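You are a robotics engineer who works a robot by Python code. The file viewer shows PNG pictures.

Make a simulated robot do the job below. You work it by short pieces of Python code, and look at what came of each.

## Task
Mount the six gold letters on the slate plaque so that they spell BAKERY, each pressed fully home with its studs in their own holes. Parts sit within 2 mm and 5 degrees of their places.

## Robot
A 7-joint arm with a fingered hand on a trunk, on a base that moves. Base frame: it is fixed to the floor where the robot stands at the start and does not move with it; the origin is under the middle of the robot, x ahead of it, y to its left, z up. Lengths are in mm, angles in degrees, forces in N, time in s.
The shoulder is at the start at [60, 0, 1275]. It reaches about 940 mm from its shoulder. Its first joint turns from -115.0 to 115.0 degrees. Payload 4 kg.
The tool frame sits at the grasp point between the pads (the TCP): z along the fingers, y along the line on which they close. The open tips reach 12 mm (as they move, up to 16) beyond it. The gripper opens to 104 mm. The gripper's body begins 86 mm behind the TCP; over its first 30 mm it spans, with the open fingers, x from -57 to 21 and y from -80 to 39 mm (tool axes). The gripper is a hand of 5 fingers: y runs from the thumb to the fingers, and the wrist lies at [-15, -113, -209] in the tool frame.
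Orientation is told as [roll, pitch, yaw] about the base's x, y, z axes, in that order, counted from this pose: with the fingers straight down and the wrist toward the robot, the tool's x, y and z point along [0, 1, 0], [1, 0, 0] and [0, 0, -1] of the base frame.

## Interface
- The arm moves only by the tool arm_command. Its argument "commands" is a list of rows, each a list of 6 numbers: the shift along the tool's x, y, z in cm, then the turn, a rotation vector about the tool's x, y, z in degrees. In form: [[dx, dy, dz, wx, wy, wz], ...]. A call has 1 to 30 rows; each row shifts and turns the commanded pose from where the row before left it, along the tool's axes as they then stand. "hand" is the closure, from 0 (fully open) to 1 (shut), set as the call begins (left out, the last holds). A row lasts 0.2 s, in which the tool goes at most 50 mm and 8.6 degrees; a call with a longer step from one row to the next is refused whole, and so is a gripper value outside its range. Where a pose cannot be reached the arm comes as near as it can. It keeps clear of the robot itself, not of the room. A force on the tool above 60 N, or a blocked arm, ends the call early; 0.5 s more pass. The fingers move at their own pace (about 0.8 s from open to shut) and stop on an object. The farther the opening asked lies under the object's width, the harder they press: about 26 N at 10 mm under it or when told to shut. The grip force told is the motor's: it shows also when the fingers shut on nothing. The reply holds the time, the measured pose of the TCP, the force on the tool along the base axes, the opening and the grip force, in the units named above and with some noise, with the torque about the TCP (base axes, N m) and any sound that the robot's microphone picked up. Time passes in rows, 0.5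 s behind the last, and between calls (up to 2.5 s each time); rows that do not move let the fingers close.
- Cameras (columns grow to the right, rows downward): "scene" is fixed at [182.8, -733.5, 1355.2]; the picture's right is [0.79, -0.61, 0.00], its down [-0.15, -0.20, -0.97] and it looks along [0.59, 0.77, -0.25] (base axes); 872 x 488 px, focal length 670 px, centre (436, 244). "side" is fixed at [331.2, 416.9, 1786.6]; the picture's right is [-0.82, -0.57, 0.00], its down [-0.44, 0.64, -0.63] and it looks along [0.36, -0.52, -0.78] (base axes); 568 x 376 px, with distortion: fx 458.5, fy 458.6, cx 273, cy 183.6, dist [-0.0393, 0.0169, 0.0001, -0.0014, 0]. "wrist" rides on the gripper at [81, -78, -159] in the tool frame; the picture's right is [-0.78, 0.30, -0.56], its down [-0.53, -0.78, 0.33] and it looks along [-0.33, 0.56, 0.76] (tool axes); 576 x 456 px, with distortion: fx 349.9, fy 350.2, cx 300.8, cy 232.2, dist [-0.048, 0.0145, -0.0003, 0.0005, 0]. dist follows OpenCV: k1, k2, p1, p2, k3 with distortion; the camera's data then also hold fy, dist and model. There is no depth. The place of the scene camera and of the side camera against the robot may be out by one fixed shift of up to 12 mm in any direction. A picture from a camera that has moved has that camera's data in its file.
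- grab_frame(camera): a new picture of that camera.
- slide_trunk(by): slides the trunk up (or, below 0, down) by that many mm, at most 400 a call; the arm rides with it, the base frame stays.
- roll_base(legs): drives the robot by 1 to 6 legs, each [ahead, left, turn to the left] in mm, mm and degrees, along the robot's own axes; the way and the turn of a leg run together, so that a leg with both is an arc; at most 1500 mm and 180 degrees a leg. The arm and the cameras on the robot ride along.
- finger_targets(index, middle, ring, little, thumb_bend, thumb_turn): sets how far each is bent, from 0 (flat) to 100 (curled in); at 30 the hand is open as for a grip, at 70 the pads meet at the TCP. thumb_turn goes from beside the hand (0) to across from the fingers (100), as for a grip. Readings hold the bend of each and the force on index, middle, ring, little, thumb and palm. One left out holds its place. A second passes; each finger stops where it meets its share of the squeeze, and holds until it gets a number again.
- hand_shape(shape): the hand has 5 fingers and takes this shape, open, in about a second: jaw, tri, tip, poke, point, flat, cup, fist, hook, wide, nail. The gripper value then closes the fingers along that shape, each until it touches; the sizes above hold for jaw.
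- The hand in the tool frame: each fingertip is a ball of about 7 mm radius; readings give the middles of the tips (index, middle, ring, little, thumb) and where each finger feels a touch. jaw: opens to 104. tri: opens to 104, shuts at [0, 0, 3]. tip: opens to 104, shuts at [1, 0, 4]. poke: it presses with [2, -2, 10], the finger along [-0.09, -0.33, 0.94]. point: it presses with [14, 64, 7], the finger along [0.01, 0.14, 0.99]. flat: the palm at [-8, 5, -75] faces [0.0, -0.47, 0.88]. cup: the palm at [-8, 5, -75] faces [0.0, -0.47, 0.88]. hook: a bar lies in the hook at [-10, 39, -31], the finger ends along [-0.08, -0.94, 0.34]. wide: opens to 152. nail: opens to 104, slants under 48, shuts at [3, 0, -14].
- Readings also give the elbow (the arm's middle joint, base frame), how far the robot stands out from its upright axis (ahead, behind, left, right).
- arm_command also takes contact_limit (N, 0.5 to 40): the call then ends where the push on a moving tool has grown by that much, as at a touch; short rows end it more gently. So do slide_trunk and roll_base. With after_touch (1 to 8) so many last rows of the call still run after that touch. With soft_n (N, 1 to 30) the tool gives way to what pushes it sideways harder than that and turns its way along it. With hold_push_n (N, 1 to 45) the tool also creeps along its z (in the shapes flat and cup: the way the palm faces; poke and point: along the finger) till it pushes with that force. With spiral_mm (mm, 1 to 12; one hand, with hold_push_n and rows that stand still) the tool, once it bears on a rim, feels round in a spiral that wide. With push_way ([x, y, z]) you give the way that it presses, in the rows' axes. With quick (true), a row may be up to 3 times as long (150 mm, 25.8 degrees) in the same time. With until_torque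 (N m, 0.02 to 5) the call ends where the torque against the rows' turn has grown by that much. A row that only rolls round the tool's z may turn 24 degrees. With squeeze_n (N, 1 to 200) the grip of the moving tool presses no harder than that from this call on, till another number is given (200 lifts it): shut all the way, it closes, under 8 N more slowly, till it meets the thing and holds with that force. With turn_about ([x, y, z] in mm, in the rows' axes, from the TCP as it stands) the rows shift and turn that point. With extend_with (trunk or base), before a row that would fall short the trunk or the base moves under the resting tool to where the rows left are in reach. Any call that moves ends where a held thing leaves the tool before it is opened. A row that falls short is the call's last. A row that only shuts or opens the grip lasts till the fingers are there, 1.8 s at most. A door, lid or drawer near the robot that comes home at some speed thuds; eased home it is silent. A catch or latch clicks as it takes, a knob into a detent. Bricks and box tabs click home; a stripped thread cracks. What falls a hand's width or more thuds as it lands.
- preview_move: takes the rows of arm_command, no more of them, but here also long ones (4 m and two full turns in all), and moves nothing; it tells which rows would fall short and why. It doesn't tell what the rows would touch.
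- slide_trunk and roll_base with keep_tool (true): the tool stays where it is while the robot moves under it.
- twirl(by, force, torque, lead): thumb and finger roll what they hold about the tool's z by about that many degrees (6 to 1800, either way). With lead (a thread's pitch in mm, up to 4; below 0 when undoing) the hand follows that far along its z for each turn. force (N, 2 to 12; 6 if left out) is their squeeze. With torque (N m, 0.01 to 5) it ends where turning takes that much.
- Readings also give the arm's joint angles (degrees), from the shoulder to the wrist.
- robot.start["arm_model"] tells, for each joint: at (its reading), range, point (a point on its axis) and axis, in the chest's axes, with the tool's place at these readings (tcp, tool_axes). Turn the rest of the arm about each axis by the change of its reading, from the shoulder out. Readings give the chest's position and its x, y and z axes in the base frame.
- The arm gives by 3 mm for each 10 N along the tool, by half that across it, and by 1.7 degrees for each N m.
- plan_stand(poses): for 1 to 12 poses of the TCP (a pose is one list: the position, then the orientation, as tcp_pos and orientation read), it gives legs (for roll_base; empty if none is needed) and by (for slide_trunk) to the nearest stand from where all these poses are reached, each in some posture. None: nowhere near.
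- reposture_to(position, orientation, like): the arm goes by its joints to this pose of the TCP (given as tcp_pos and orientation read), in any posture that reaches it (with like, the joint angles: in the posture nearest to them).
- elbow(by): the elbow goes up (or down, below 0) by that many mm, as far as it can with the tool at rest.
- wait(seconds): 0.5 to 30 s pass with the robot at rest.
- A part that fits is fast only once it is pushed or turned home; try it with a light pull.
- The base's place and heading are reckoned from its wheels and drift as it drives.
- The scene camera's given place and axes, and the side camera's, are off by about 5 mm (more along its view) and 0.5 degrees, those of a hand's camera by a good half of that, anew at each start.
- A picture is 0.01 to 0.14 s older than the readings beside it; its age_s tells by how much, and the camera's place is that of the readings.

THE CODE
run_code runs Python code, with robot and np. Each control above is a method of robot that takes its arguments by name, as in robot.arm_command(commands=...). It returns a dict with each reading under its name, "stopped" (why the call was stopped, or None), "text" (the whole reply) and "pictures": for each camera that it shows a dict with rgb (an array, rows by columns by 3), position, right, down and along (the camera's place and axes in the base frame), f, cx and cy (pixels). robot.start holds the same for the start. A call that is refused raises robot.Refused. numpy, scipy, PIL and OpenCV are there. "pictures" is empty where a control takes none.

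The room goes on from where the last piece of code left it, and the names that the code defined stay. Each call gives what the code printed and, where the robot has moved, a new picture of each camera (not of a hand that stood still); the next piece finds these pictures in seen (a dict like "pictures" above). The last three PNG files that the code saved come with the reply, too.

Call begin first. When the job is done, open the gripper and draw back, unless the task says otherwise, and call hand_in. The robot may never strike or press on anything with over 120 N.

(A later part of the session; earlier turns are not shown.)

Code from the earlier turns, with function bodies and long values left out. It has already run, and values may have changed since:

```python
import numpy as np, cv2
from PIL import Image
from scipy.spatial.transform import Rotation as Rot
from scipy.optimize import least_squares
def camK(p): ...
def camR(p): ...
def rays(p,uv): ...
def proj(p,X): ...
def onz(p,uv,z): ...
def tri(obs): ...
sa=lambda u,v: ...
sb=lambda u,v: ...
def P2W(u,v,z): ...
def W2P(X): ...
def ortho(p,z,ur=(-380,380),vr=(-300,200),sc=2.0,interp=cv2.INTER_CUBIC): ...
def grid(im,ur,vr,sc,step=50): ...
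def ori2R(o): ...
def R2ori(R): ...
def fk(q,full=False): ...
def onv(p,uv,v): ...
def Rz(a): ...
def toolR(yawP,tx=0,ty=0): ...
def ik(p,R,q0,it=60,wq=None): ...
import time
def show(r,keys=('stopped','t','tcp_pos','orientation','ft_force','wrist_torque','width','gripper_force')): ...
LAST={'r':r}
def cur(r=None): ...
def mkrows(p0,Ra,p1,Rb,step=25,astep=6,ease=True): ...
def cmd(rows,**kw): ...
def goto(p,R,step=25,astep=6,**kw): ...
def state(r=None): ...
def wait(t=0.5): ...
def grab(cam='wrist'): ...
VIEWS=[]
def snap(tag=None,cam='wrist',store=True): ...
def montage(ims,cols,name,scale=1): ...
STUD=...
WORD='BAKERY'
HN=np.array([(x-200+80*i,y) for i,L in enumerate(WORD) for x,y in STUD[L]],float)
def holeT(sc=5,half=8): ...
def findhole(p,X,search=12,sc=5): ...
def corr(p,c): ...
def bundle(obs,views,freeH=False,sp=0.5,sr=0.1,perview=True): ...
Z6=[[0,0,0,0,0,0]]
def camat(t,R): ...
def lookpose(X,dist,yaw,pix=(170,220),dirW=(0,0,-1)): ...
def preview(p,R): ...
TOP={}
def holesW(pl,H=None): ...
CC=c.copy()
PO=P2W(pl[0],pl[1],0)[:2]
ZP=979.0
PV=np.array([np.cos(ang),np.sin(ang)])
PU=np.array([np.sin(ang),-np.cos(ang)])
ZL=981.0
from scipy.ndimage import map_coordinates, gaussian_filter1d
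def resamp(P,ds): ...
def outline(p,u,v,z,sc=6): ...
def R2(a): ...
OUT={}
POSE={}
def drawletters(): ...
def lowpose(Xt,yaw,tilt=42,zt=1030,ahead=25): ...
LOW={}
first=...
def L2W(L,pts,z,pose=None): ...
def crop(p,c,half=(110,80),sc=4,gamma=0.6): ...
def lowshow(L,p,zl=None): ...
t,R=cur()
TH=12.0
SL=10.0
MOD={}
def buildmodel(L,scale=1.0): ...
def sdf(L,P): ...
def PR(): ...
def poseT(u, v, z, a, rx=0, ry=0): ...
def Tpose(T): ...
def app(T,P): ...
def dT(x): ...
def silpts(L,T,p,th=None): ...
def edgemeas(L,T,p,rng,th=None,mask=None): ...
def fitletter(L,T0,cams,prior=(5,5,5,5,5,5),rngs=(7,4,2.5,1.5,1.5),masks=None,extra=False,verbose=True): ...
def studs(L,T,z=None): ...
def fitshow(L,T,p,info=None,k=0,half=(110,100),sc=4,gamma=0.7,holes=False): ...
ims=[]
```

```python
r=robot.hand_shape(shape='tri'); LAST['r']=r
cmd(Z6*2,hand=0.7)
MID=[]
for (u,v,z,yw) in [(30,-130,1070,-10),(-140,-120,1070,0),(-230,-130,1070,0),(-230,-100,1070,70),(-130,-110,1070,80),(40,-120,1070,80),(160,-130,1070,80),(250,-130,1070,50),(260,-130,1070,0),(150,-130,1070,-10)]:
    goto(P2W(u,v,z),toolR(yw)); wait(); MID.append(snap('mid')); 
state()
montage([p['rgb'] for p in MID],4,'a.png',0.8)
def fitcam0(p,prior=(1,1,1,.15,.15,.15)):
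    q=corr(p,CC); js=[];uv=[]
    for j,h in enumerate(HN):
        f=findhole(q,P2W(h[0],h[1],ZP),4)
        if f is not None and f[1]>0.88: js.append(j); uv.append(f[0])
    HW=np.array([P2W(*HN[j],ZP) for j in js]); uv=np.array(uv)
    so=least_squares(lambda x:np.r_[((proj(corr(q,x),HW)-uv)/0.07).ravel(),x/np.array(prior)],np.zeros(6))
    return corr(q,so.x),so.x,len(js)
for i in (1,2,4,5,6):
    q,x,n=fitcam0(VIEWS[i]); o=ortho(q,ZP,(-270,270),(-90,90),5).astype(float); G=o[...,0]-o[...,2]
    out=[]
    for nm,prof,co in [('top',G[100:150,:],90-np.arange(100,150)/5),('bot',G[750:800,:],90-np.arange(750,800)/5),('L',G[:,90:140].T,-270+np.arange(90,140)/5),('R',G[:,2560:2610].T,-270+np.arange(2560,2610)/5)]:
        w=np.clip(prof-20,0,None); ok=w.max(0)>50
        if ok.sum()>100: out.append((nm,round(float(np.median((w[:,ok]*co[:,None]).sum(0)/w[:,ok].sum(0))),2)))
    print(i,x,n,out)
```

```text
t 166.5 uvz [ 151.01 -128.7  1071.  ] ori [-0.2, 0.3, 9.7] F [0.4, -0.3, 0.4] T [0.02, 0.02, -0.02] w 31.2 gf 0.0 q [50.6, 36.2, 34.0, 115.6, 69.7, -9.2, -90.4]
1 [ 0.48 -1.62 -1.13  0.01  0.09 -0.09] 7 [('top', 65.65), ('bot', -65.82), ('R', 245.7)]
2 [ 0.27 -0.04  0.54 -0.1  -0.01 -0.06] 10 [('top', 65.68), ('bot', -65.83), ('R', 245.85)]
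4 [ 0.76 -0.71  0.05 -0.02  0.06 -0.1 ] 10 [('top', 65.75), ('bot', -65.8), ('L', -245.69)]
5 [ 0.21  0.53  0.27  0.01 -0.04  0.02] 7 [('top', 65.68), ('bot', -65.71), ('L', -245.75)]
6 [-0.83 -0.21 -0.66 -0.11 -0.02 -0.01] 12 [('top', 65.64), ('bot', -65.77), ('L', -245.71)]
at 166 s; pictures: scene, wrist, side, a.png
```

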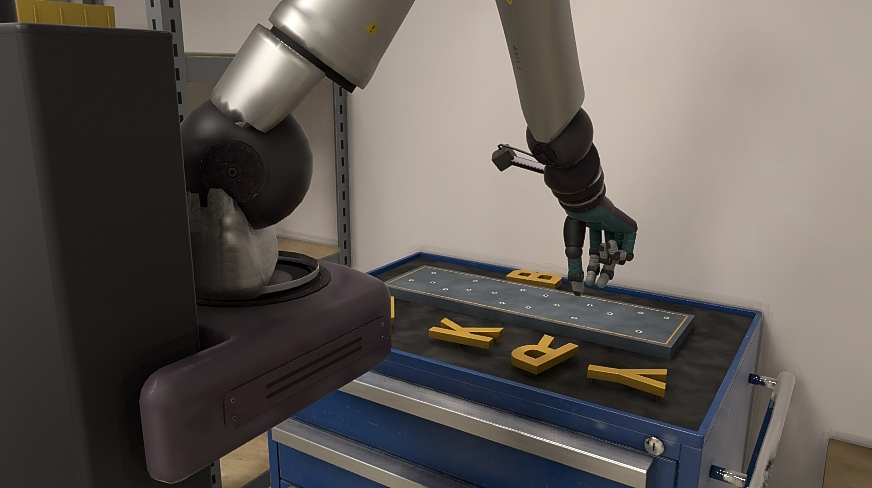

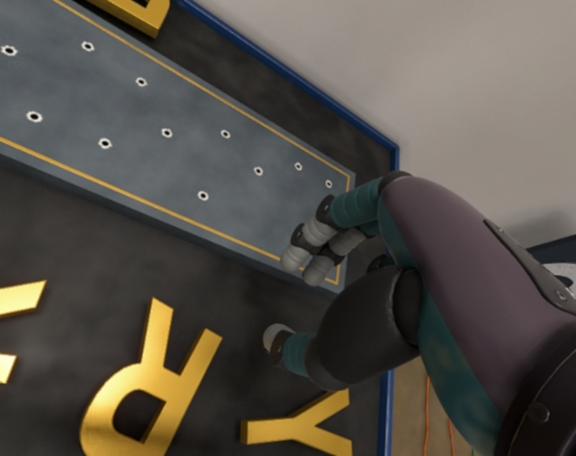

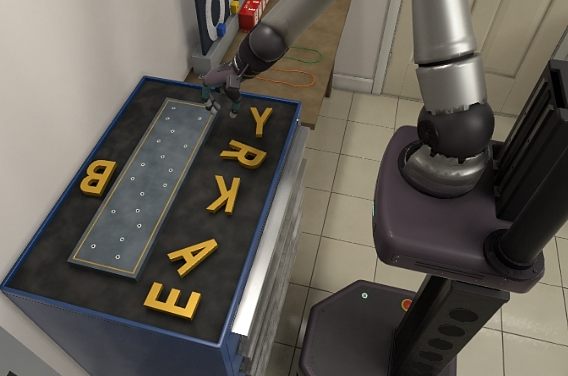

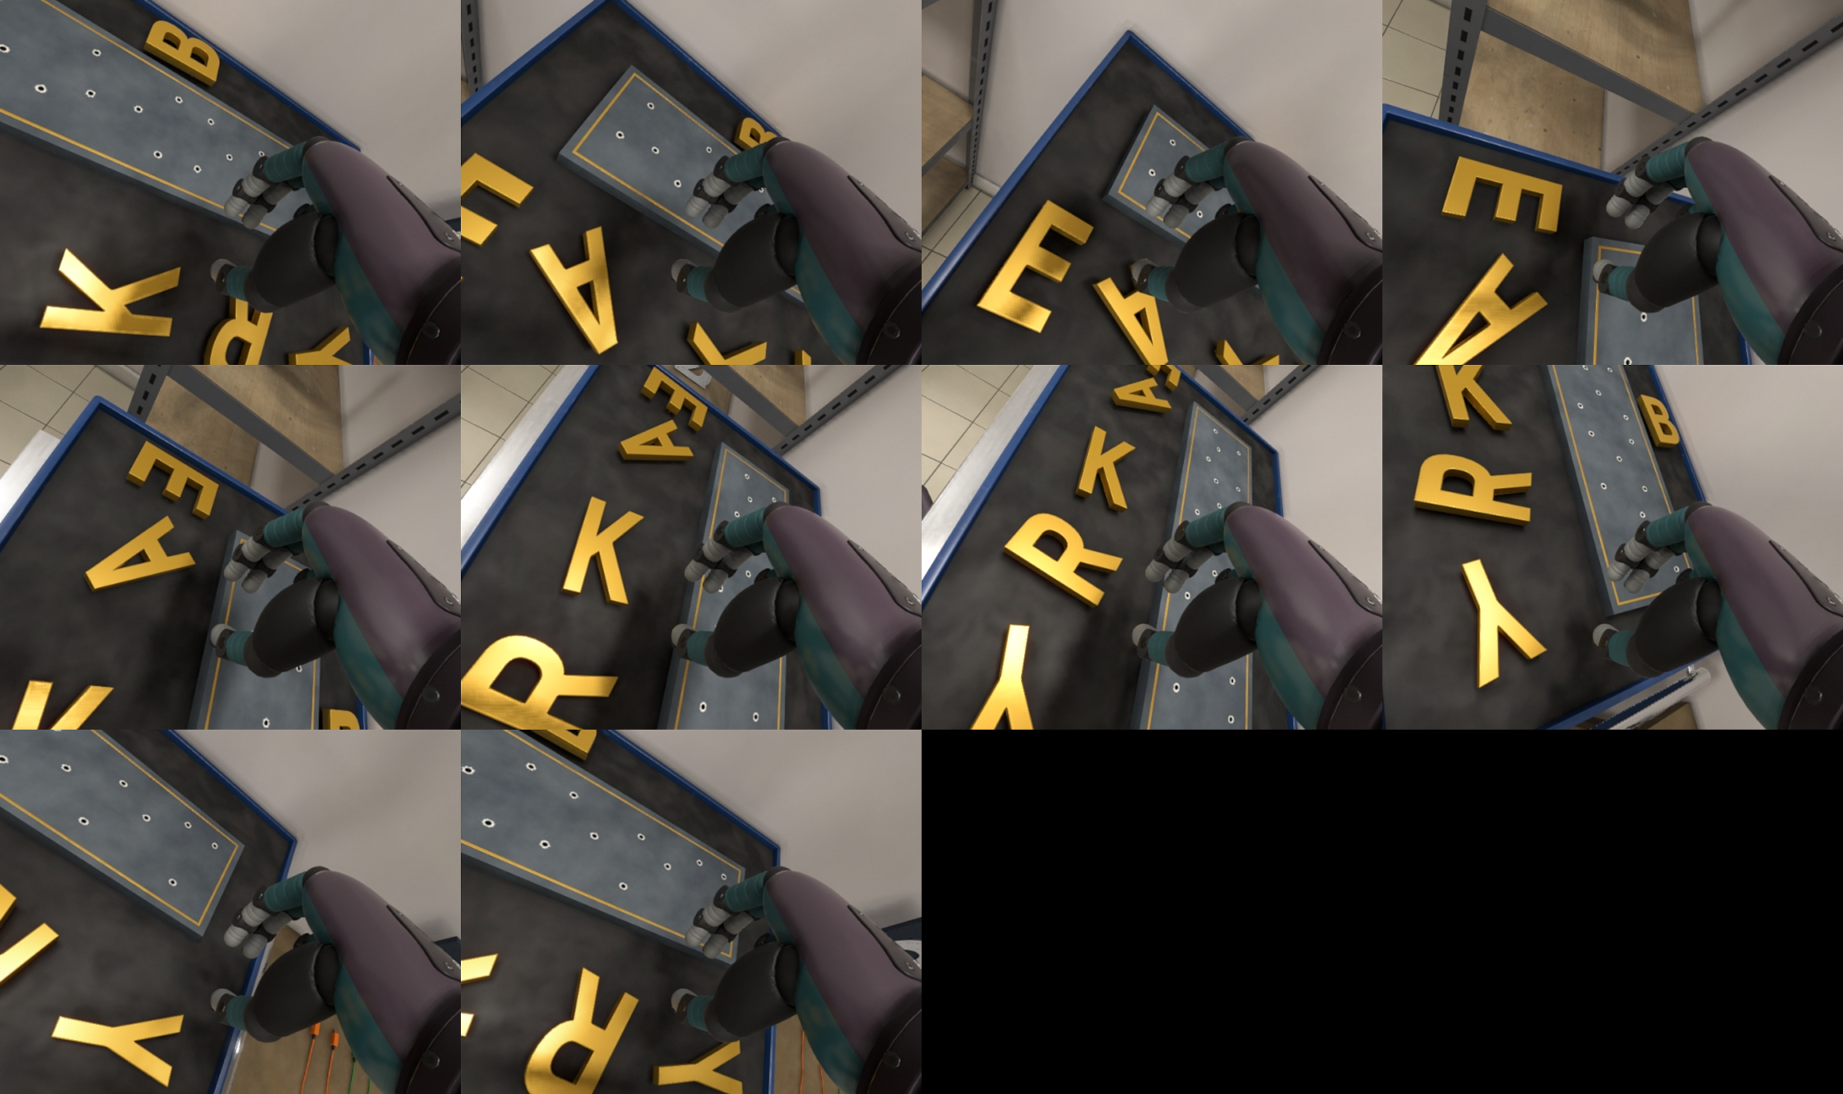

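```python
GU,GV=245.75,65.75
_u=np.arange(-240,241,6.);_v=np.arange(-60,61,6.)
LINEP=np.vstack([np.c_[_u,_u*0+GV],np.c_[_u,_u*0-GV],np.c_[_v*0+GU,_v],np.c_[_v*0-GU,_v]])
LINEN=np.vstack([np.tile([0,1.],(2*len(_u),1)),np.tile([1.,0],(2*len(_v),1))])
def PW(P,z): P=np.array(P,float).reshape(-1,2); return np.c_[PO+P[:,:1]*PU+P[:,1:]*PV,np.full(len(P),z)]
def infront(q,X):
    c=(X-q['position'])@camR(q).T; return (c[:,2]>20)&(np.hypot(c[:,0],c[:,1])<1.2*c[:,2])
def linemeas(q,rng=6):
    im=q['rgb'].astype(np.float32); G=im[...,0]-im[...,2]; H,W=G.shape; ss=np.arange(-rng,rng+.01,0.2); out=[]
    X=PW(LINEP,ZP); ok=infront(q,X)
    for P,N in zip(LINEP[ok],LINEN[ok]):
        S=proj(q,PW(P+ss[:,None]*N,ZP))
        if S.min()<2 or S[:,0].max()>W-3 or S[:,1].max()>H-3: continue
        pxmm=np.linalg.norm(S[-1]-S[0])/(2*rng)
        if pxmm<0.7: continue
        g=map_coordinates(G,[S[:,1],S[:,0]],order=1); 
        if g[0]>5 or g[-1]>5 or g.max()<35: continue
        b=max(g[0],g[-1]); w=np.clip(g-b-0.25*(g.max()-b),0,None); wd=(g>(g.max()+b)/2).sum()*0.2
        if not 1.8<wd<4.2: continue
        o=(w*ss).sum()/w.sum(); e=proj(q,PW(P+o*N,ZP))[0]; tg=proj(q,PW(P+o*N+[N[1],N[0]],ZP))[0]-e
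        out.append(np.r_[P,e,np.array([-tg[1],tg[0]])/np.linalg.norm(tg)])
    return np.array(out).reshape(-1,6)
def fitcam(p,prior=(1,1,1,.15,.15,.15),base=True,skip=(),verbose=False,thr=0.86):
    q=corr(p,CC) if base else p; x=np.zeros(6)
    for it in range(2):
        qq=corr(q,x); js=[];uv=[]; ok=infront(qq,PW(HN,ZP))
        for j,h in enumerate(HN):
            if not ok[j] or j in skip: continue
            f=findhole(qq,P2W(h[0],h[1],ZP),4 if it==0 else 2)
            if f is not None and f[1]>thr: js.append(j); uv.append(f[0])
        HW=PW(HN[js],ZP); uv=np.array(uv).reshape(-1,2); LM=linemeas(qq,6 if it==0 else 5)
        def res(x):
            c=corr(q,x); r=np.r_[((proj(c,HW)-uv)/0.08).ravel(),((proj(c,PW(LM[:,:2],ZP))-LM[:,2:4])*LM[:,4:]).sum(1)/0.25]
            return np.r_[np.sign(r)*2*np.sqrt(np.log1p((r/2)**2)),x/np.array(prior)]
        x=least_squares(lambda x:np.r_[((proj(corr(q,x),HW)-uv)/0.3).ravel(),((proj(corr(q,x),PW(LM[:,:2],ZP))-LM[:,2:4])*LM[:,4:]).sum(1)/0.8,x/np.array(prior)],x,loss='soft_l1').x
        so=least_squares(res,x); x=so.x
    c=corr(q,x); c['fit']=dict(x=x,holes=js,nl=len(LM),rms=float(np.sqrt(np.mean(so.fun[:-6]**2))) if len(so.fun)>6 else 0)
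    if verbose: print('cam',c['fit'])
    return c
t0=time.time()
FV=[fitcam(p) for p in VIEWS]
for p in FV: print(p['tag'],p['fit']['x'],len(p['fit']['holes']),p['fit']['nl'],round(p['fit']['rms'],2))
print(time.time()-t0)
LT={};LV={}
for L in WORD:
    T0=poseT(*POSE[L][:2],980.5,POSE[L][2]); cams=[]
    for p in FV:
        X=T0[:3,3][None]
        if len(p['fit']['holes'])<2 or not infront(p,X)[0] or np.linalg.norm(X-p['position'])>380: continue
        if len(edgemeas(L,T0,p,3)[0])>130: cams.append(p)
    LV[L]=cams; print(len(cams),end=' ')
    LT[L],info=fitletter(L,T0,cams,extra=True,rngs=(3,1.5,1.5))
```

```text
v0 [ 1.7  -0.75 -0.42 -0.02 -0.01 -0.04] 12 33 0.38
cal0 [ 0.45 -1.42 -1.17  0.06  0.1  -0.08] 7 87 0.32
cal1 [ 0.28  0.19  0.58 -0.05 -0.01 -0.04] 10 81 0.32
cal2 [ 0.35 -0.3   0.04 -0.07 -0.05 -0.12] 12 80 0.36
cal3 [ 0.95 -0.91  0.07 -0.05  0.02 -0.11] 10 82 0.38
cal4 [ 0.18  0.38  0.22 -0.01 -0.03  0.01] 7 56 0.35
cal5 [-0.82 -0.14 -0.63 -0.09 -0.03 -0.02] 12 63 0.34
cal6 [ 0.23  0.11  0.64  0.05 -0.09 -0.04] 13 66 0.31
cal7 [-0.05  0.28 -0.26 -0.08 -0.05 -0.03] 7 74 0.33
cal8 [-0.22  0.59  0.59  0.    0.02  0.01] 9 69 0.3
topY [-0.03 -0.54  0.44  0.01 -0.04 -0.03] 1 33 0.16
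topR [-0.36 -0.9  -0.09 -0.11 -0.03  0.06] 5 64 0.27
topK [ 0.35 -0.6   0.6  -0.08 -0.04  0.07] 9 49 0.26
topA [-0.19 -0.77 -0.93 -0.07 -0.06  0.07] 10 60 0.34
topE [ 0.33  0.26 -1.17 -0.05  0.04  0.03] 7 57 0.3
topB [-0.01 -0.44 -0.32  0.    0.02  0.03] 3 58 0.09
lowY-30 [ 0.48 -0.48  0.04  0.02  0.02  0.05] 0 4 0.22
lowR-35 [ 0.22 -1.1  -0.48 -0.11  0.03  0.04] 2 13 0.21
lowK-35 [ 0.82 -0.32  0.31 -0.03  0.05  0.07] 1 15 0.09
mid [ 0.75 -0.6   0.46 -0.12  0.04  0.01] 9 41 0.27
mid [ 0.9  -0.71  0.12 -0.1   0.02 -0.08] 5 54 0.29
mid [-0.52 -0.13  0.24 -0.04  0.03  0.08] 3 31 0.3
mid [ 0.24 -0.55  0.14  0.05  0.02 -0.  ] 0 22 0.2
mid [ 0.42  0.08  0.   -0.01  0.05 -0.01] 0 18 0.21
mid [ 0.37 -0.15  0.57  0.01 -0.03 -0.05] 3 18 0.15
mid [-0.49  0.32 -0.35  0.    0.06  0.02] 5 16 0.37
mid [ 0.47 -0.59 -0.46 -0.01 -0.1   0.01] 7 20 0.35
mid [ 0.37  0.75 -0.36 -0.23  0.03 -0.03] 7 54 0.19
mid [ 0.57 -0.42 -0.85 -0.18  0.05 -0.04] 10 39 0.32
10.091874122619629
6 B pose [-39.15 124.87 981.34  94.45  -0.41   0.28] n 1981 1776 rms 0.22 bias/th/sc [0.04 0.67 0.2 ] sg [0.03 0.02 0.05 0.05 0.06 0.04]
5 A pose [-173.06 -168.23  980.96 -131.16    0.32   -0.18] n 1267 1114 rms 0.20 bias/th/sc [ 0.37 -0.27  0.43] sg [0.01 0.02 0.06 0.06 0.11 0.02]
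10 K pose [ -15.14 -174.92  981.1    95.93   -0.5    -0.28] n 2532 1905 rms 0.25 bias/th/sc [ 0.49 -0.87 -0.28] sg [0.01 0.02 0.03 0.04 0.06 0.01]
4 E pose [-277.83 -161.76  981.63   -1.2     0.06   -0.24] n 1044 909 rms 0.19 bias/th/sc [ 0.28 -0.3   0.39] sg [0.02 0.01 0.08 0.09 0.12 0.02]
9 R pose [ 108.32 -183.75  980.87  167.04    0.03   -0.26] n 2542 2224 rms 0.26 bias/th/sc [ 0.51 -0.56  0.14] sg [0.01 0.01 0.03 0.03 0.05 0.01]
6 Y pose [ 228.45 -192.08  981.27  -78.11    0.52    0.22] n 1363 1265 rms 0.22 bias/th/sc [ 0.56 -9.81  0.46] sg [0.01 0.02 0.08 0.1  0.16 0.02]
at 166 s; pictures: none, as the robot has not moved
```

```python
for L,sc_ in dict(B=1.0,A=1.004,K=0.997,E=1.003,R=1.001,Y=1.003).items():
    OUT[L]=[q*sc_ for q in OUT[L]]; buildmodel(L)
    pz=Tpose(LT[L]); POSE[L]=np.array([pz[0],pz[1],pz[3]])
ZL=981.1
_sil0=silpts
def silpts(L,T,p,th=None):
    X,N,bot=_sil0(L,T,p,th)
    a=proj(p,app(T,X)); X2=X.copy(); X2[:,2]=0; b=proj(p,app(T,X2)); tg=proj(p,app(T,X+np.c_[-N[:,1],N[:,0],0*N[:,0]]*.5))-a
    tg/=np.linalg.norm(tg,axis=1)[:,None]; w=abs((b-a)[:,0]*tg[:,1]-(b-a)[:,1]*tg[:,0])
    ok=~bot|(w>4)
    return X[ok],N[ok],bot[ok]
def fine(p,R,n=3,tol=0.35,atol=0.15,**kw):
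    for i in range(n):
        p0,Ra=cur()
        if np.linalg.norm(p0-p)<tol and np.degrees(Rot.from_matrix(Ra.T@R).magnitude())<atol: break
        cmd(mkrows(p0,Ra,np.array(p,float),R,10,3)+Z6,**kw)
    p0,Ra=cur(); return p0-p,Rot.from_matrix(R.T@Ra).as_rotvec(degrees=True)
goto(P2W(-5,0,1030),toolR(0),hand=0.5); goto(P2W(-5,0,998),toolR(0)); state()
for i in range(3): print(fine(P2W(-5,0,998),toolR(0),1))
r=cmd([[0,0,0.1,0,0,0]]*16,contact_limit=2); state(); print(r['text'])
r=wait(); state(); print(r['fingertips'],r['finger forces'])
q=fitcam(snap(),verbose=True)
```

```text
t 170.7 uvz [ -4.8  -0.1 998.2] ori [-0.1, -0.2, 20.8] F [-0.4, -0.7, -0.4] T [0.0, 0.0, 0.02] w 51.6 gf 0.0 q [23.6, 56.3, 31.0, 93.9, 73.5, -17.5, -93.2]
(array([ 0.48, -1.72, -0.5 ]), array([-0.1 , -0.2 , -0.04]))
(array([-0.52,  0.98, -0.5 ]), array([0.1 , 0.2 , 0.46]))
(array([0.18, 1.18, 1.5 ]), array([-0.  , -0.3 , -0.14]))
STOP: stopped in row 10: the force on the tool changed by as much as was asked; the commanded pose now lies on the row's line, as far along as the tool got
t 175.4 uvz [ -5.35   0.43 991.1 ] ori [-0.2, 0.1, 20.5] F [-0.1, -0.2, -0.7] T [-0.01, 0.02, 0.0] w 51.4 gf 0.0 q [23.3, 57.0, 30.8, 93.7, 72.3, -17.8, -91.9]
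t: 175.4
tcp_pos: [938.5, 24.1, 991.1]
orientation: [-0.2, 0.1, 20.5]
ft_force: [-0.1, -0.2, -0.7]
wrist_torque: [-0.01, 0.02, 0.0]
width: 51.4
gripper_force: 0.0
shape: tri
bend: [50.0, 50.0, 95.0, 96.0, 51.0, 100.0]
finger forces: [0.1, 0.0, 0.0, 0.0, 0.1, 0.0]
fingertips: [[8.8, 33.0, 4.7], [-8.4, 33.0, 4.3], [-25.2, -7.3, -54.7], [-36.1, -7.5, -62.2], [0.4, -33.2, 2.4]]
joint angles: [23.3, 57.0, 30.8, 93.7, 72.3, -17.8, -91.9]
elbow: [684.6, -202.2, 1463.6]
joints allow a turn about the tool's z of: [160.0, -150.0]
trunk travel left (down, up): [-856.0, 134.0]
robot x, y, heading: [329.5, -204.8, 20.3]
stands out: [716.0, 276.0, 276.0, 276.0]
chest position: [334.0, -204.7, 1276.3]
chest axes: [[0.9391, 0.3436, -0.0019], [-0.3436, 0.9391, -0.0003], [0.0017, 0.0009, 1.0]]
stopped in row 10: the force on the tool changed by as much as was asked; the commanded pose now lies on the row's line, as far along as the tool got
t 175.9 uvz [ -5.67   0.44 990.9 ] ori [-0.3, -0.2, 20.4] F [0.8, -0.3, 1.2] T [0.03, -0.02, -0.01] w 51.6 gf 0.0 q [23.3, 57.1, 30.9, 93.7, 72.0, -18.0, -91.5]
[[8.8, 33.0, 4.7], [-8.4, 33.0, 4.3], [-25.2, -7.3, -54.7], [-36.1, -7.5, -62.2], [0.4, -33.2, 2.4]] [1.1, 0.0, 0.0, 0.0, 0.3, 0.0]
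cam {'x': array([ 1.05, -0.03, -0.68, -0.01,  0.02, -0.04]), 'holes': [3, 5, 6, 7, 8, 13], 'nl': 58, 'rms': 0.4415080644763324}
at 176 s; pictures: scene, wrist, side
```

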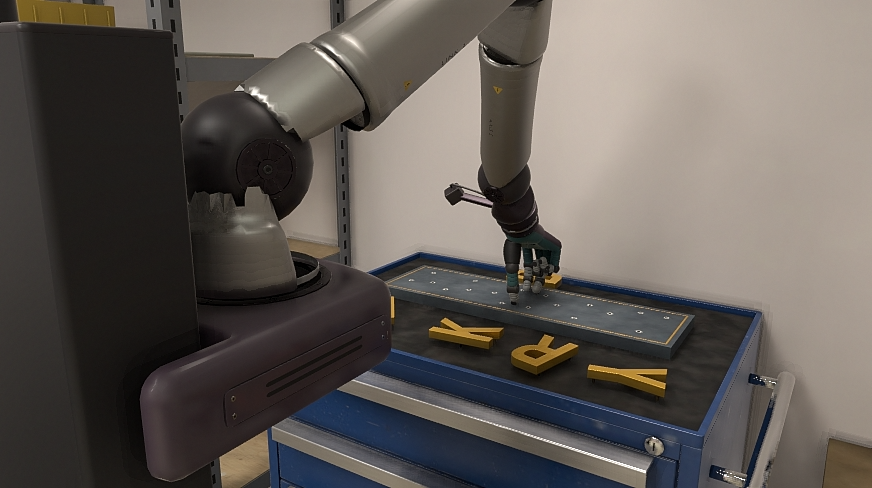

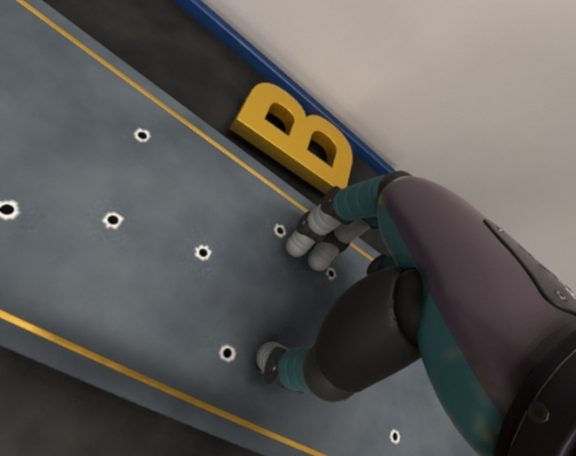

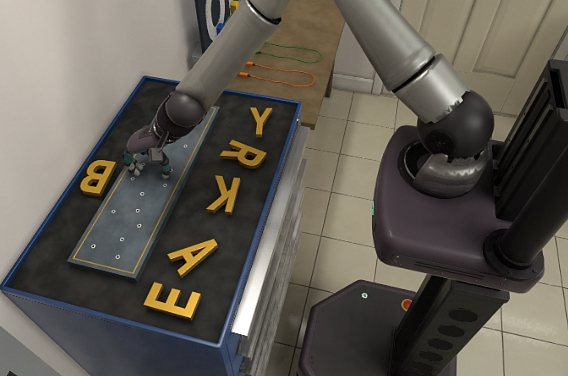

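```python
cmd([[0,0,-0.5,0,0,0]]*4)
def toolfromcam(q):
    # tool pose implied by a plaque-registered camera
    c0=corr(camat(np.zeros(3),np.eye(3)),CC); Rc=camR(c0); R=camR(q).T@Rc; return q['position']-R@c0['position'],R
def logp(tag=''):
    t,R=cur(); q=fitcam(snap(store=False)); t2,R2_=toolfromcam(q)
    print(tag,'read',np.r_[W2P(t),t[2]],Rot.from_matrix(toolR(0).T@R).as_rotvec(degrees=True),'cam',np.r_[W2P(t2),t2[2]],Rot.from_matrix(toolR(0).T@R2_).as_rotvec(degrees=True),LAST['r']['joint angles'])
logp('0')
for i in range(3): cmd(Z6); logp('zero')
for i in range(2): wait(); logp('wait')
for i in range(4): cmd([[0.05,0,0,0,0,0]]); logp('x+.5')
for i in range(4): cmd([[-0.05,0,0,0,0,0]]); logp('x-.5')
for i in range(3): cmd([[0,0.05,0,0,0,0]]); logp('y+.5')
for i in range(3): cmd([[0,0,0.1,0,0,0]]); logp('z+1')
```

```text
0 read [  -4.5     0.43 1010.9 ] [-0.   -0.3  -0.24] cam [  -5.76    0.17 1011.68] [ 0.02 -0.29 -0.25] [22.5, 53.9, 30.0, 94.3, 79.5, -16.9, -97.2]
zero read [  -4.52    0.65 1011.1 ] [-0.   -0.3  -0.24] cam [  -5.86    0.43 1012.04] [-0.01 -0.3  -0.24] [22.5, 53.9, 30.0, 94.3, 79.6, -16.9, -97.3]
zero read [  -4.49    0.75 1011.2 ] [-0.   -0.3  -0.24] cam [  -5.83    0.51 1012.12] [-0.02 -0.3  -0.24] [22.5, 53.9, 30.0, 94.3, 79.6, -16.9, -97.3]
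zero read [  -4.49    0.75 1011.2 ] [-0.   -0.3  -0.24] cam [  -5.82    0.5  1012.09] [-0.02 -0.3  -0.24] [22.5, 53.9, 30.0, 94.3, 79.6, -16.9, -97.3]
wait read [  -4.52    0.65 1011.1 ] [-0.   -0.3  -0.24] cam [  -5.83    0.46 1012.04] [-0.01 -0.3  -0.24] [22.5, 53.9, 30.0, 94.3, 79.6, -16.9, -97.3]
wait read [  -4.52    0.65 1011.2 ] [-0.   -0.3  -0.24] cam [  -5.83    0.46 1012.05] [-0.02 -0.3  -0.24] [22.5, 53.9, 30.0, 94.3, 79.6, -16.9, -97.3]
x+.5 read [  -4.97    0.6  1011.4 ] [-0.   -0.3  -0.24] cam [  -6.19    0.36 1012.26] [-0.03 -0.3  -0.23] [22.5, 53.9, 30.0, 94.3, 79.6, -16.9, -97.3]
x+.5 read [  -7.59   -1.31 1012.6 ] [-0.   -0.3  -0.24] cam [  -6.9     0.15 1012.63] [-0.04 -0.29 -0.24] [22.4, 53.8, 30.0, 94.4, 79.6, -17.0, -97.2]
x+.5 read [  -7.78   -1.24 1012.6 ] [-0.   -0.3  -0.24] cam [  -7.18    0.13 1012.7 ] [-0.01 -0.29 -0.25] [22.4, 53.8, 30.0, 94.4, 79.6, -17.0, -97.2]
x+.5 read [  -7.62   -0.23 1012.3 ] [-0.   -0.3  -0.24] cam [  -7.35    0.42 1011.61] [-0.01 -0.3  -0.22] [22.4, 54.0, 30.0, 94.3, 79.2, -17.0, -96.8]
x-.5 read [  -7.87   -0.35 1012.1 ] [-0.   -0.3  -0.24] cam [  -7.68    0.31 1011.44] [ 0.   -0.3  -0.24] [22.3, 54.0, 30.0, 94.3, 79.2, -17.0, -96.8]
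x-.5 read [  -7.72   -0.51 1012.1 ] [-0.   -0.3  -0.24] cam [  -7.67    0.25 1011.4 ] [ 0.   -0.3  -0.24] [22.4, 54.0, 30.0, 94.3, 79.2, -17.0, -96.8]
x-.5 read [  -5.83    0.28 1012.6 ] [-0.   -0.3  -0.24] cam [  -6.16    0.68 1012.02] [-0.02 -0.3  -0.23] [22.4, 53.9, 29.9, 94.2, 79.6, -16.9, -97.3]
x-.5 read [  -5.63   -0.32 1011.  ] [-0.   -0.3  -0.24] cam [  -6.16   -0.12 1012.2 ] [-0.   -0.29 -0.25] [22.5, 53.8, 29.9, 94.4, 79.4, -16.9, -97.0]
y+.5 read [  -5.26   -0.78 1011.6 ] [-0.   -0.3  -0.24] cam [  -5.16    0.67 1011.62] [-0.01 -0.31 -0.24] [22.5, 54.0, 29.8, 94.2, 79.6, -16.7, -97.3]
y+.5 read [  -5.71   -0.83 1012.  ] [-0.   -0.3  -0.24] cam [  -5.5     0.64 1011.97] [-0.01 -0.3  -0.23] [22.5, 53.9, 29.9, 94.2, 79.7, -16.8, -97.4]
y+.5 read [  -5.75    1.64 1011.1 ] [-0.   -0.3  -0.24] cam [  -5.7     1.91 1011.56] [-0.01 -0.3  -0.24] [22.4, 54.0, 29.8, 93.9, 80.1, -16.7, -97.8]
z+1 read [  -5.5     1.76 1011.3 ] [-0.   -0.3  -0.24] cam [  -5.43    2.05 1011.91] [-0.   -0.3  -0.23] [22.4, 54.0, 29.8, 93.9, 80.2, -16.7, -97.9]
z+1 read [  -5.87    1.9  1009.9 ] [-0.   -0.3  -0.24] cam [  -5.78    2.18 1009.9 ] [-0.01 -0.3  -0.24] [22.3, 54.3, 29.7, 93.8, 79.4, -16.8, -97.2]
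z+1 read [  -6.25    2.04 1008.8 ] [-0.   -0.3  -0.24] cam [  -5.4     1.77 1008.73] [-0.01 -0.3  -0.21] [22.3, 54.4, 29.7, 93.9, 78.9, -16.8, -96.7]
at 186 s; pictures: scene, wrist, side
```

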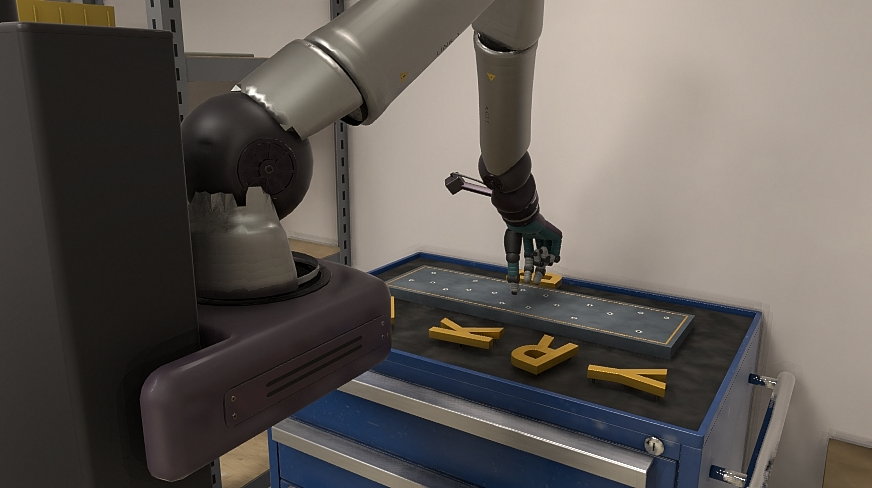

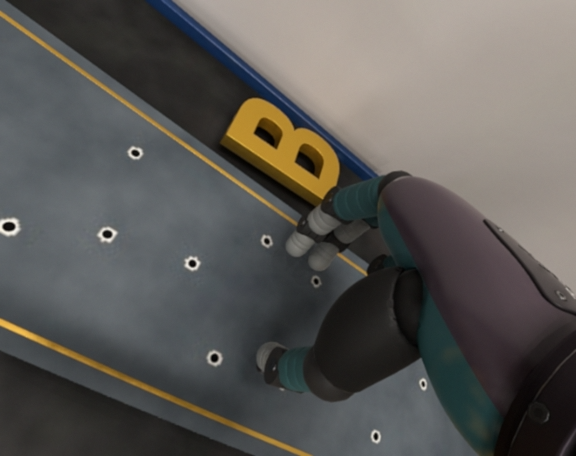

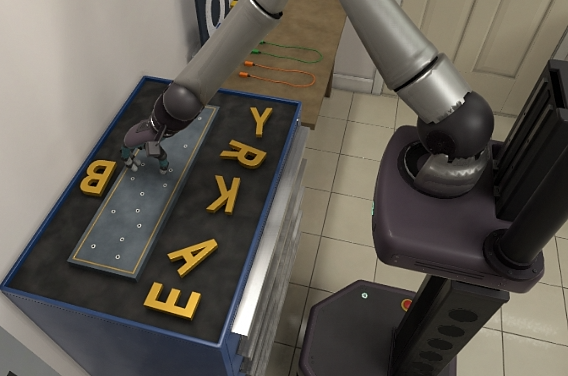

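```python
def grasp_pose(T,g,dz=0):
    gx,gy,yr=g[:3]; pz=Tpose(T)
    t=app(T,[gx,gy,0]); t[2]+=-1.7+dz
    return t,toolR(pz[3]+yr)
def moverel(t0_,R0_,t1,R1,step=10,astep=3,**kw):
    return cmd(mkrows(t0_,R0_,np.array(t1,float),R1,step,astep),**kw)
def flat(T,z=None):
    pz=Tpose(T); return poseT(pz[0],pz[1],pz[2] if z is None else z,pz[3])
def approach(L,g,dz,show=True,rngs=(7,4,2.5,1.5)):
    q=corr(snap(store=False),CC); T,info=fitletter(L,LT[L],q,prior=(4,4,1,.2,.2,4),rngs=rngs)
    t0_,R0_=toolfromcam(q); t1,R1=grasp_pose(flat(T),g,dz)
    print('shift',R0_.T@(t1-t0_),Rot.from_matrix(R0_.T@R1).as_rotvec(degrees=True))
    return q,T,info,(t0_,R0_,t1,R1)
def closure(w): return float(np.clip(1-w/104,0,1))
G={'K':(-10.2,7.0,-90)}
L='K'; t,R=grasp_pose(LT[L],G[L],35)
goto(cur()[0]+[0,0,20],cur()[1]); goto(t,R,hand=closure(54)); wait(); state()
q,T,info,mv=approach(L,G[L],14); moverel(*mv); wait()
q,T,info,mv=approach(L,G[L],0); state()
Image.fromarray(fitshow(L,T,q,info,half=(130,130))).save('a.png')
```

```text
t 189.8 uvz [ -22.76 -186.83 1016.  ] ori [0.2, -0.2, 26.2] F [0.3, -1.0, -0.3] T [0.0, 0.0, 0.02] w 53.4 gf 0.1 q [44.4, 48.5, 48.5, 130.5, 38.3, -31.7, -65.4]
K pose [ -14.46 -175.15  981.68   96.04   -0.28   -0.03] n 238 230 rms 0.15 bias/th/sc [0.4 0.  0. ] sg [0.15 0.16 0.4  0.18 0.15 0.07]
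shift [-1.85  0.22 21.57] [ 0.22 -0.19 -0.18]
K pose [ -14.57 -175.6   981.58   95.95   -0.14   -0.21] n 232 219 rms 0.15 bias/th/sc [0.41 0.   0.  ] sg [0.14 0.14 0.34 0.18 0.15 0.07]
shift [ 0.82 -1.42 13.97] [-0.26  0.06 -0.11]
t 191.7 uvz [ -19.76 -183.89  993.6 ] ori [0.0, 0.3, 26.0] F [0.2, -0.3, 0.0] T [0.0, 0.03, -0.02] w 53.4 gf 0.1 q [43.3, 53.0, 46.5, 129.1, 35.2, -33.9, -64.9]
at 192 s; pictures: scene, wrist, side, a.png
```

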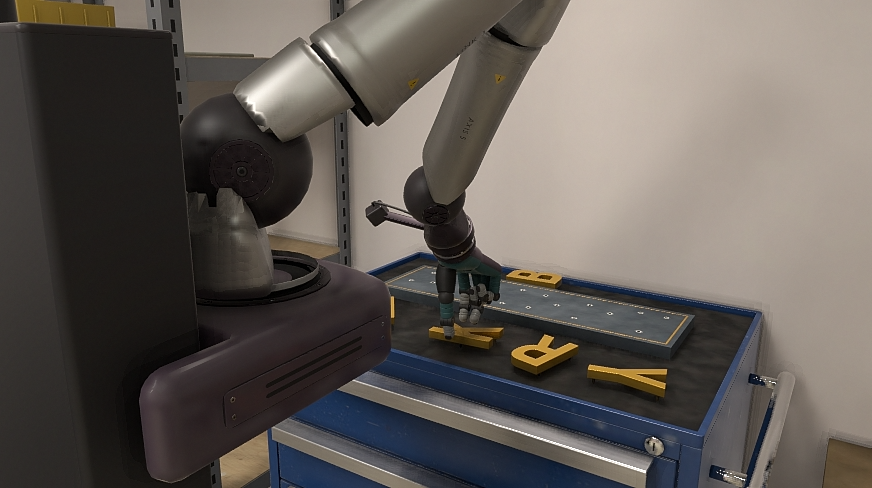

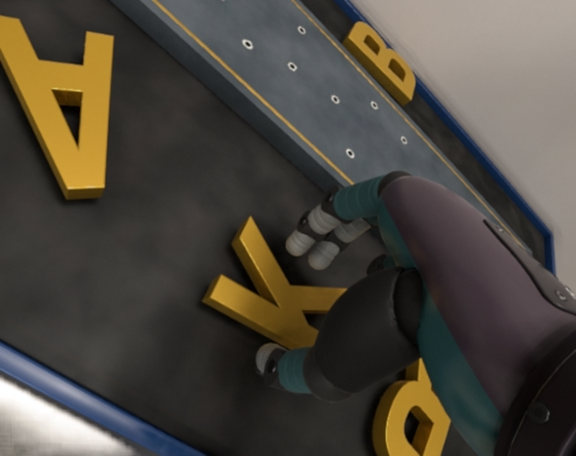

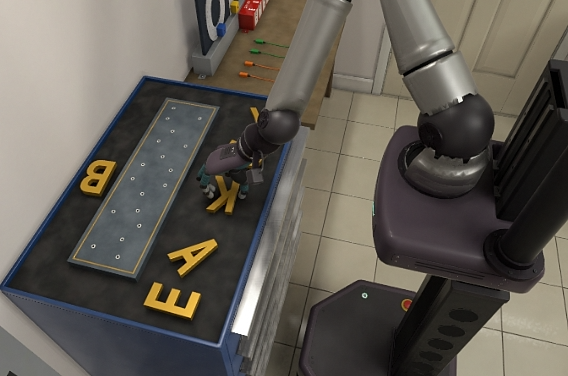

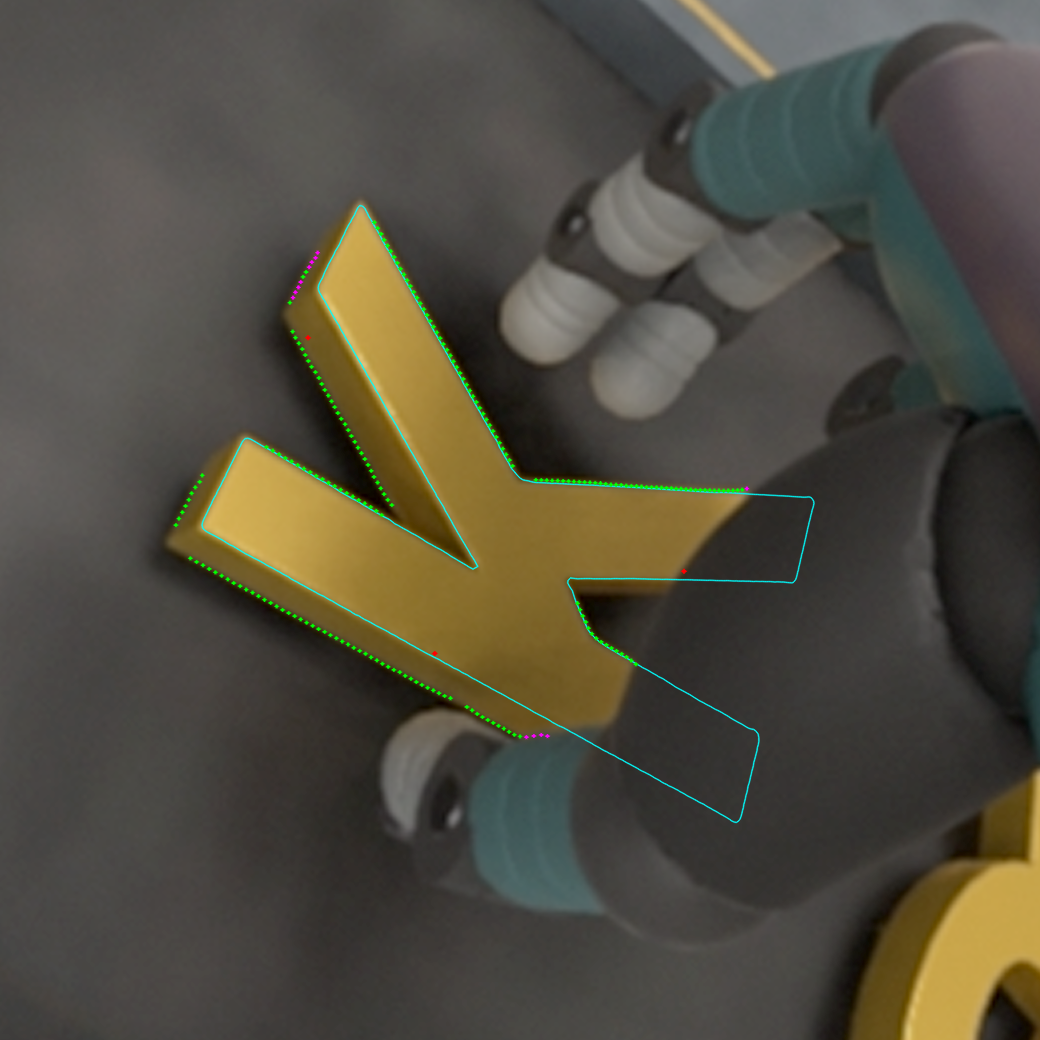

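```python
def hand_info(r=None):
    r=r or LAST['r']; print({k:v for k,v in r.items() if k in('width','gripper_force','finger forces','fingertips') or 'touch' in k or 'sound' in k})
r=moverel(*mv,step=3,contact_limit=4); wait()
q,T,info,mv=approach(L,G[L],0); state()
r=cmd(Z6*2,hand=1,squeeze_n=6); r=wait(1.0); hand_info(); state()
q=corr(snap(store=False),CC); T1,info=fitletter(L,T,q,prior=(4,4,4,4,4,4))
r=cmd(Z6*3,hand=1,squeeze_n=16); r=wait(0.5); hand_info(); state(); print(r['text'])
q=corr(snap(store=False),CC); T1,info=fitletter(L,T1,q,prior=(4,4,4,4,4,4))
Image.fromarray(fitshow(L,T1,q,info,half=(130,130))).save('a.png')
```

```text
K pose [ -15.21 -175.    981.25   95.84   -0.18   -0.3 ] n 212 196 rms 0.16 bias/th/sc [ 0.42  0.   -0.  ] sg [0.15 0.15 0.32 0.18 0.14 0.08]
shift [-0.93 -0.34  0.64] [ 0.05 -0.21  0.44]
t 194.0 uvz [ -20.99 -185.78  979.2 ] ori [0.1, -0.1, 26.6] F [-0.1, -0.7, -0.9] T [0.04, 0.02, -0.04] w 53.4 gf 0.2 q [44.2, 57.2, 46.6, 128.8, 32.1, -36.4, -65.3]
{'width': 30.9, 'gripper_force': 5.9, 'finger forces': [3.4, 2.4, 0.1, 0.1, 6.0, 0.0], 'fingertips': [[9.0, 21.1, 4.0], [-9.4, 22.8, 3.4], [-24.9, -5.4, -64.5], [-36.7, -6.1, -70.0], [-0.7, -24.9, 3.2]], 'touch': [[11.3, 17.6, 4.4], [-11.0, 18.1, 4.4], None, None, [-0.2, -19.0, 4.0]]}
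t 196.7 uvz [ -20.95 -185.68  979.3 ] ori [0.1, -0.1, 26.6] F [0.1, 0.3, -0.1] T [0.01, -0.01, -0.02] w 30.9 gf 5.9 q [44.2, 57.2, 46.6, 128.8, 32.0, -36.4, -65.3]
K pose [ -16.48 -175.34  980.18  100.61    0.34   -0.77] n 189 181 rms 0.17 bias/th/sc [ 0.54  0.   -0.  ] sg [0.13 0.13 0.31 0.28 0.2  0.1 ]
{'width': 30.1, 'gripper_force': 16.1, 'finger forces': [7.8, 7.2, 0.0, 0.0, 15.1, 0.1], 'fingertips': [[9.0, 21.1, 4.0], [-7.5, 22.3, 2.8], [-25.1, -3.8, -64.5], [-36.7, -6.1, -70.0], [-0.4, -24.1, 3.5]], 'touch': [[10.1, 17.6, 3.7], [-10.3, 17.9, 2.6], None, None, [-0.2, -18.4, 3.2]]}
t 198.0 uvz [ -20.95 -185.68  979.2 ] ori [0.1, -0.1, 26.6] F [-0.2, 0.5, 0.2] T [-0.03, -0.04, 0.02] w 30.1 gf 16.1 q [44.2, 57.2, 46.6, 128.8, 32.0, -36.4, -65.3]
t: 198.0
tcp_pos: [758.5, -25.7, 979.2]
orientation: [0.1, -0.1, 26.6]
ft_force: [-0.2, 0.5, 0.2]
mean force: [0.36, 0.0, 0.24]
wrist_torque: [-0.03, -0.04, 0.02]
width: 30.1
gripper_force: 16.1
shape: tri
bend: [60.0, 59.0, 100.0, 100.0, 57.0, 100.0]
finger forces: [7.8, 7.2, 0.0, 0.0, 15.1, 0.1]
fingertips: [[9.0, 21.1, 4.0], [-7.5, 22.3, 2.8], [-25.1, -3.8, -64.5], [-36.7, -6.1, -70.0], [-0.4, -24.1, 3.5]]
touch: [[10.1, 17.6, 3.7], [-10.3, 17.9, 2.6], -, -, [-0.2, -18.4, 3.2]]
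joint angles: [44.2, 57.2, 46.6, 128.8, 32.0, -36.4, -65.3]
elbow: [655.6, -304.9, 1467.0]
trunk travel left (down, up): [-856.0, 134.0]
robot x, y, heading: [329.5, -204.8, 20.3]
stands out: [524.0, 276.0, 276.0, 284.0]
chest position: [334.2, -205.4, 1276.5]
chest axes: [[0.9391, 0.3436, -0.0013], [-0.3436, 0.9391, 0.0], [0.0012, 0.0005, 1.0]]
K pose [ -16.75 -175.35  980.56  101.25    0.34   -0.31] n 192 186 rms 0.19 bias/th/sc [ 0.54  0.   -0.  ] sg [0.12 0.13 0.31 0.28 0.2  0.1 ]
at 198 s; pictures: scene, wrist, side, a.png
```

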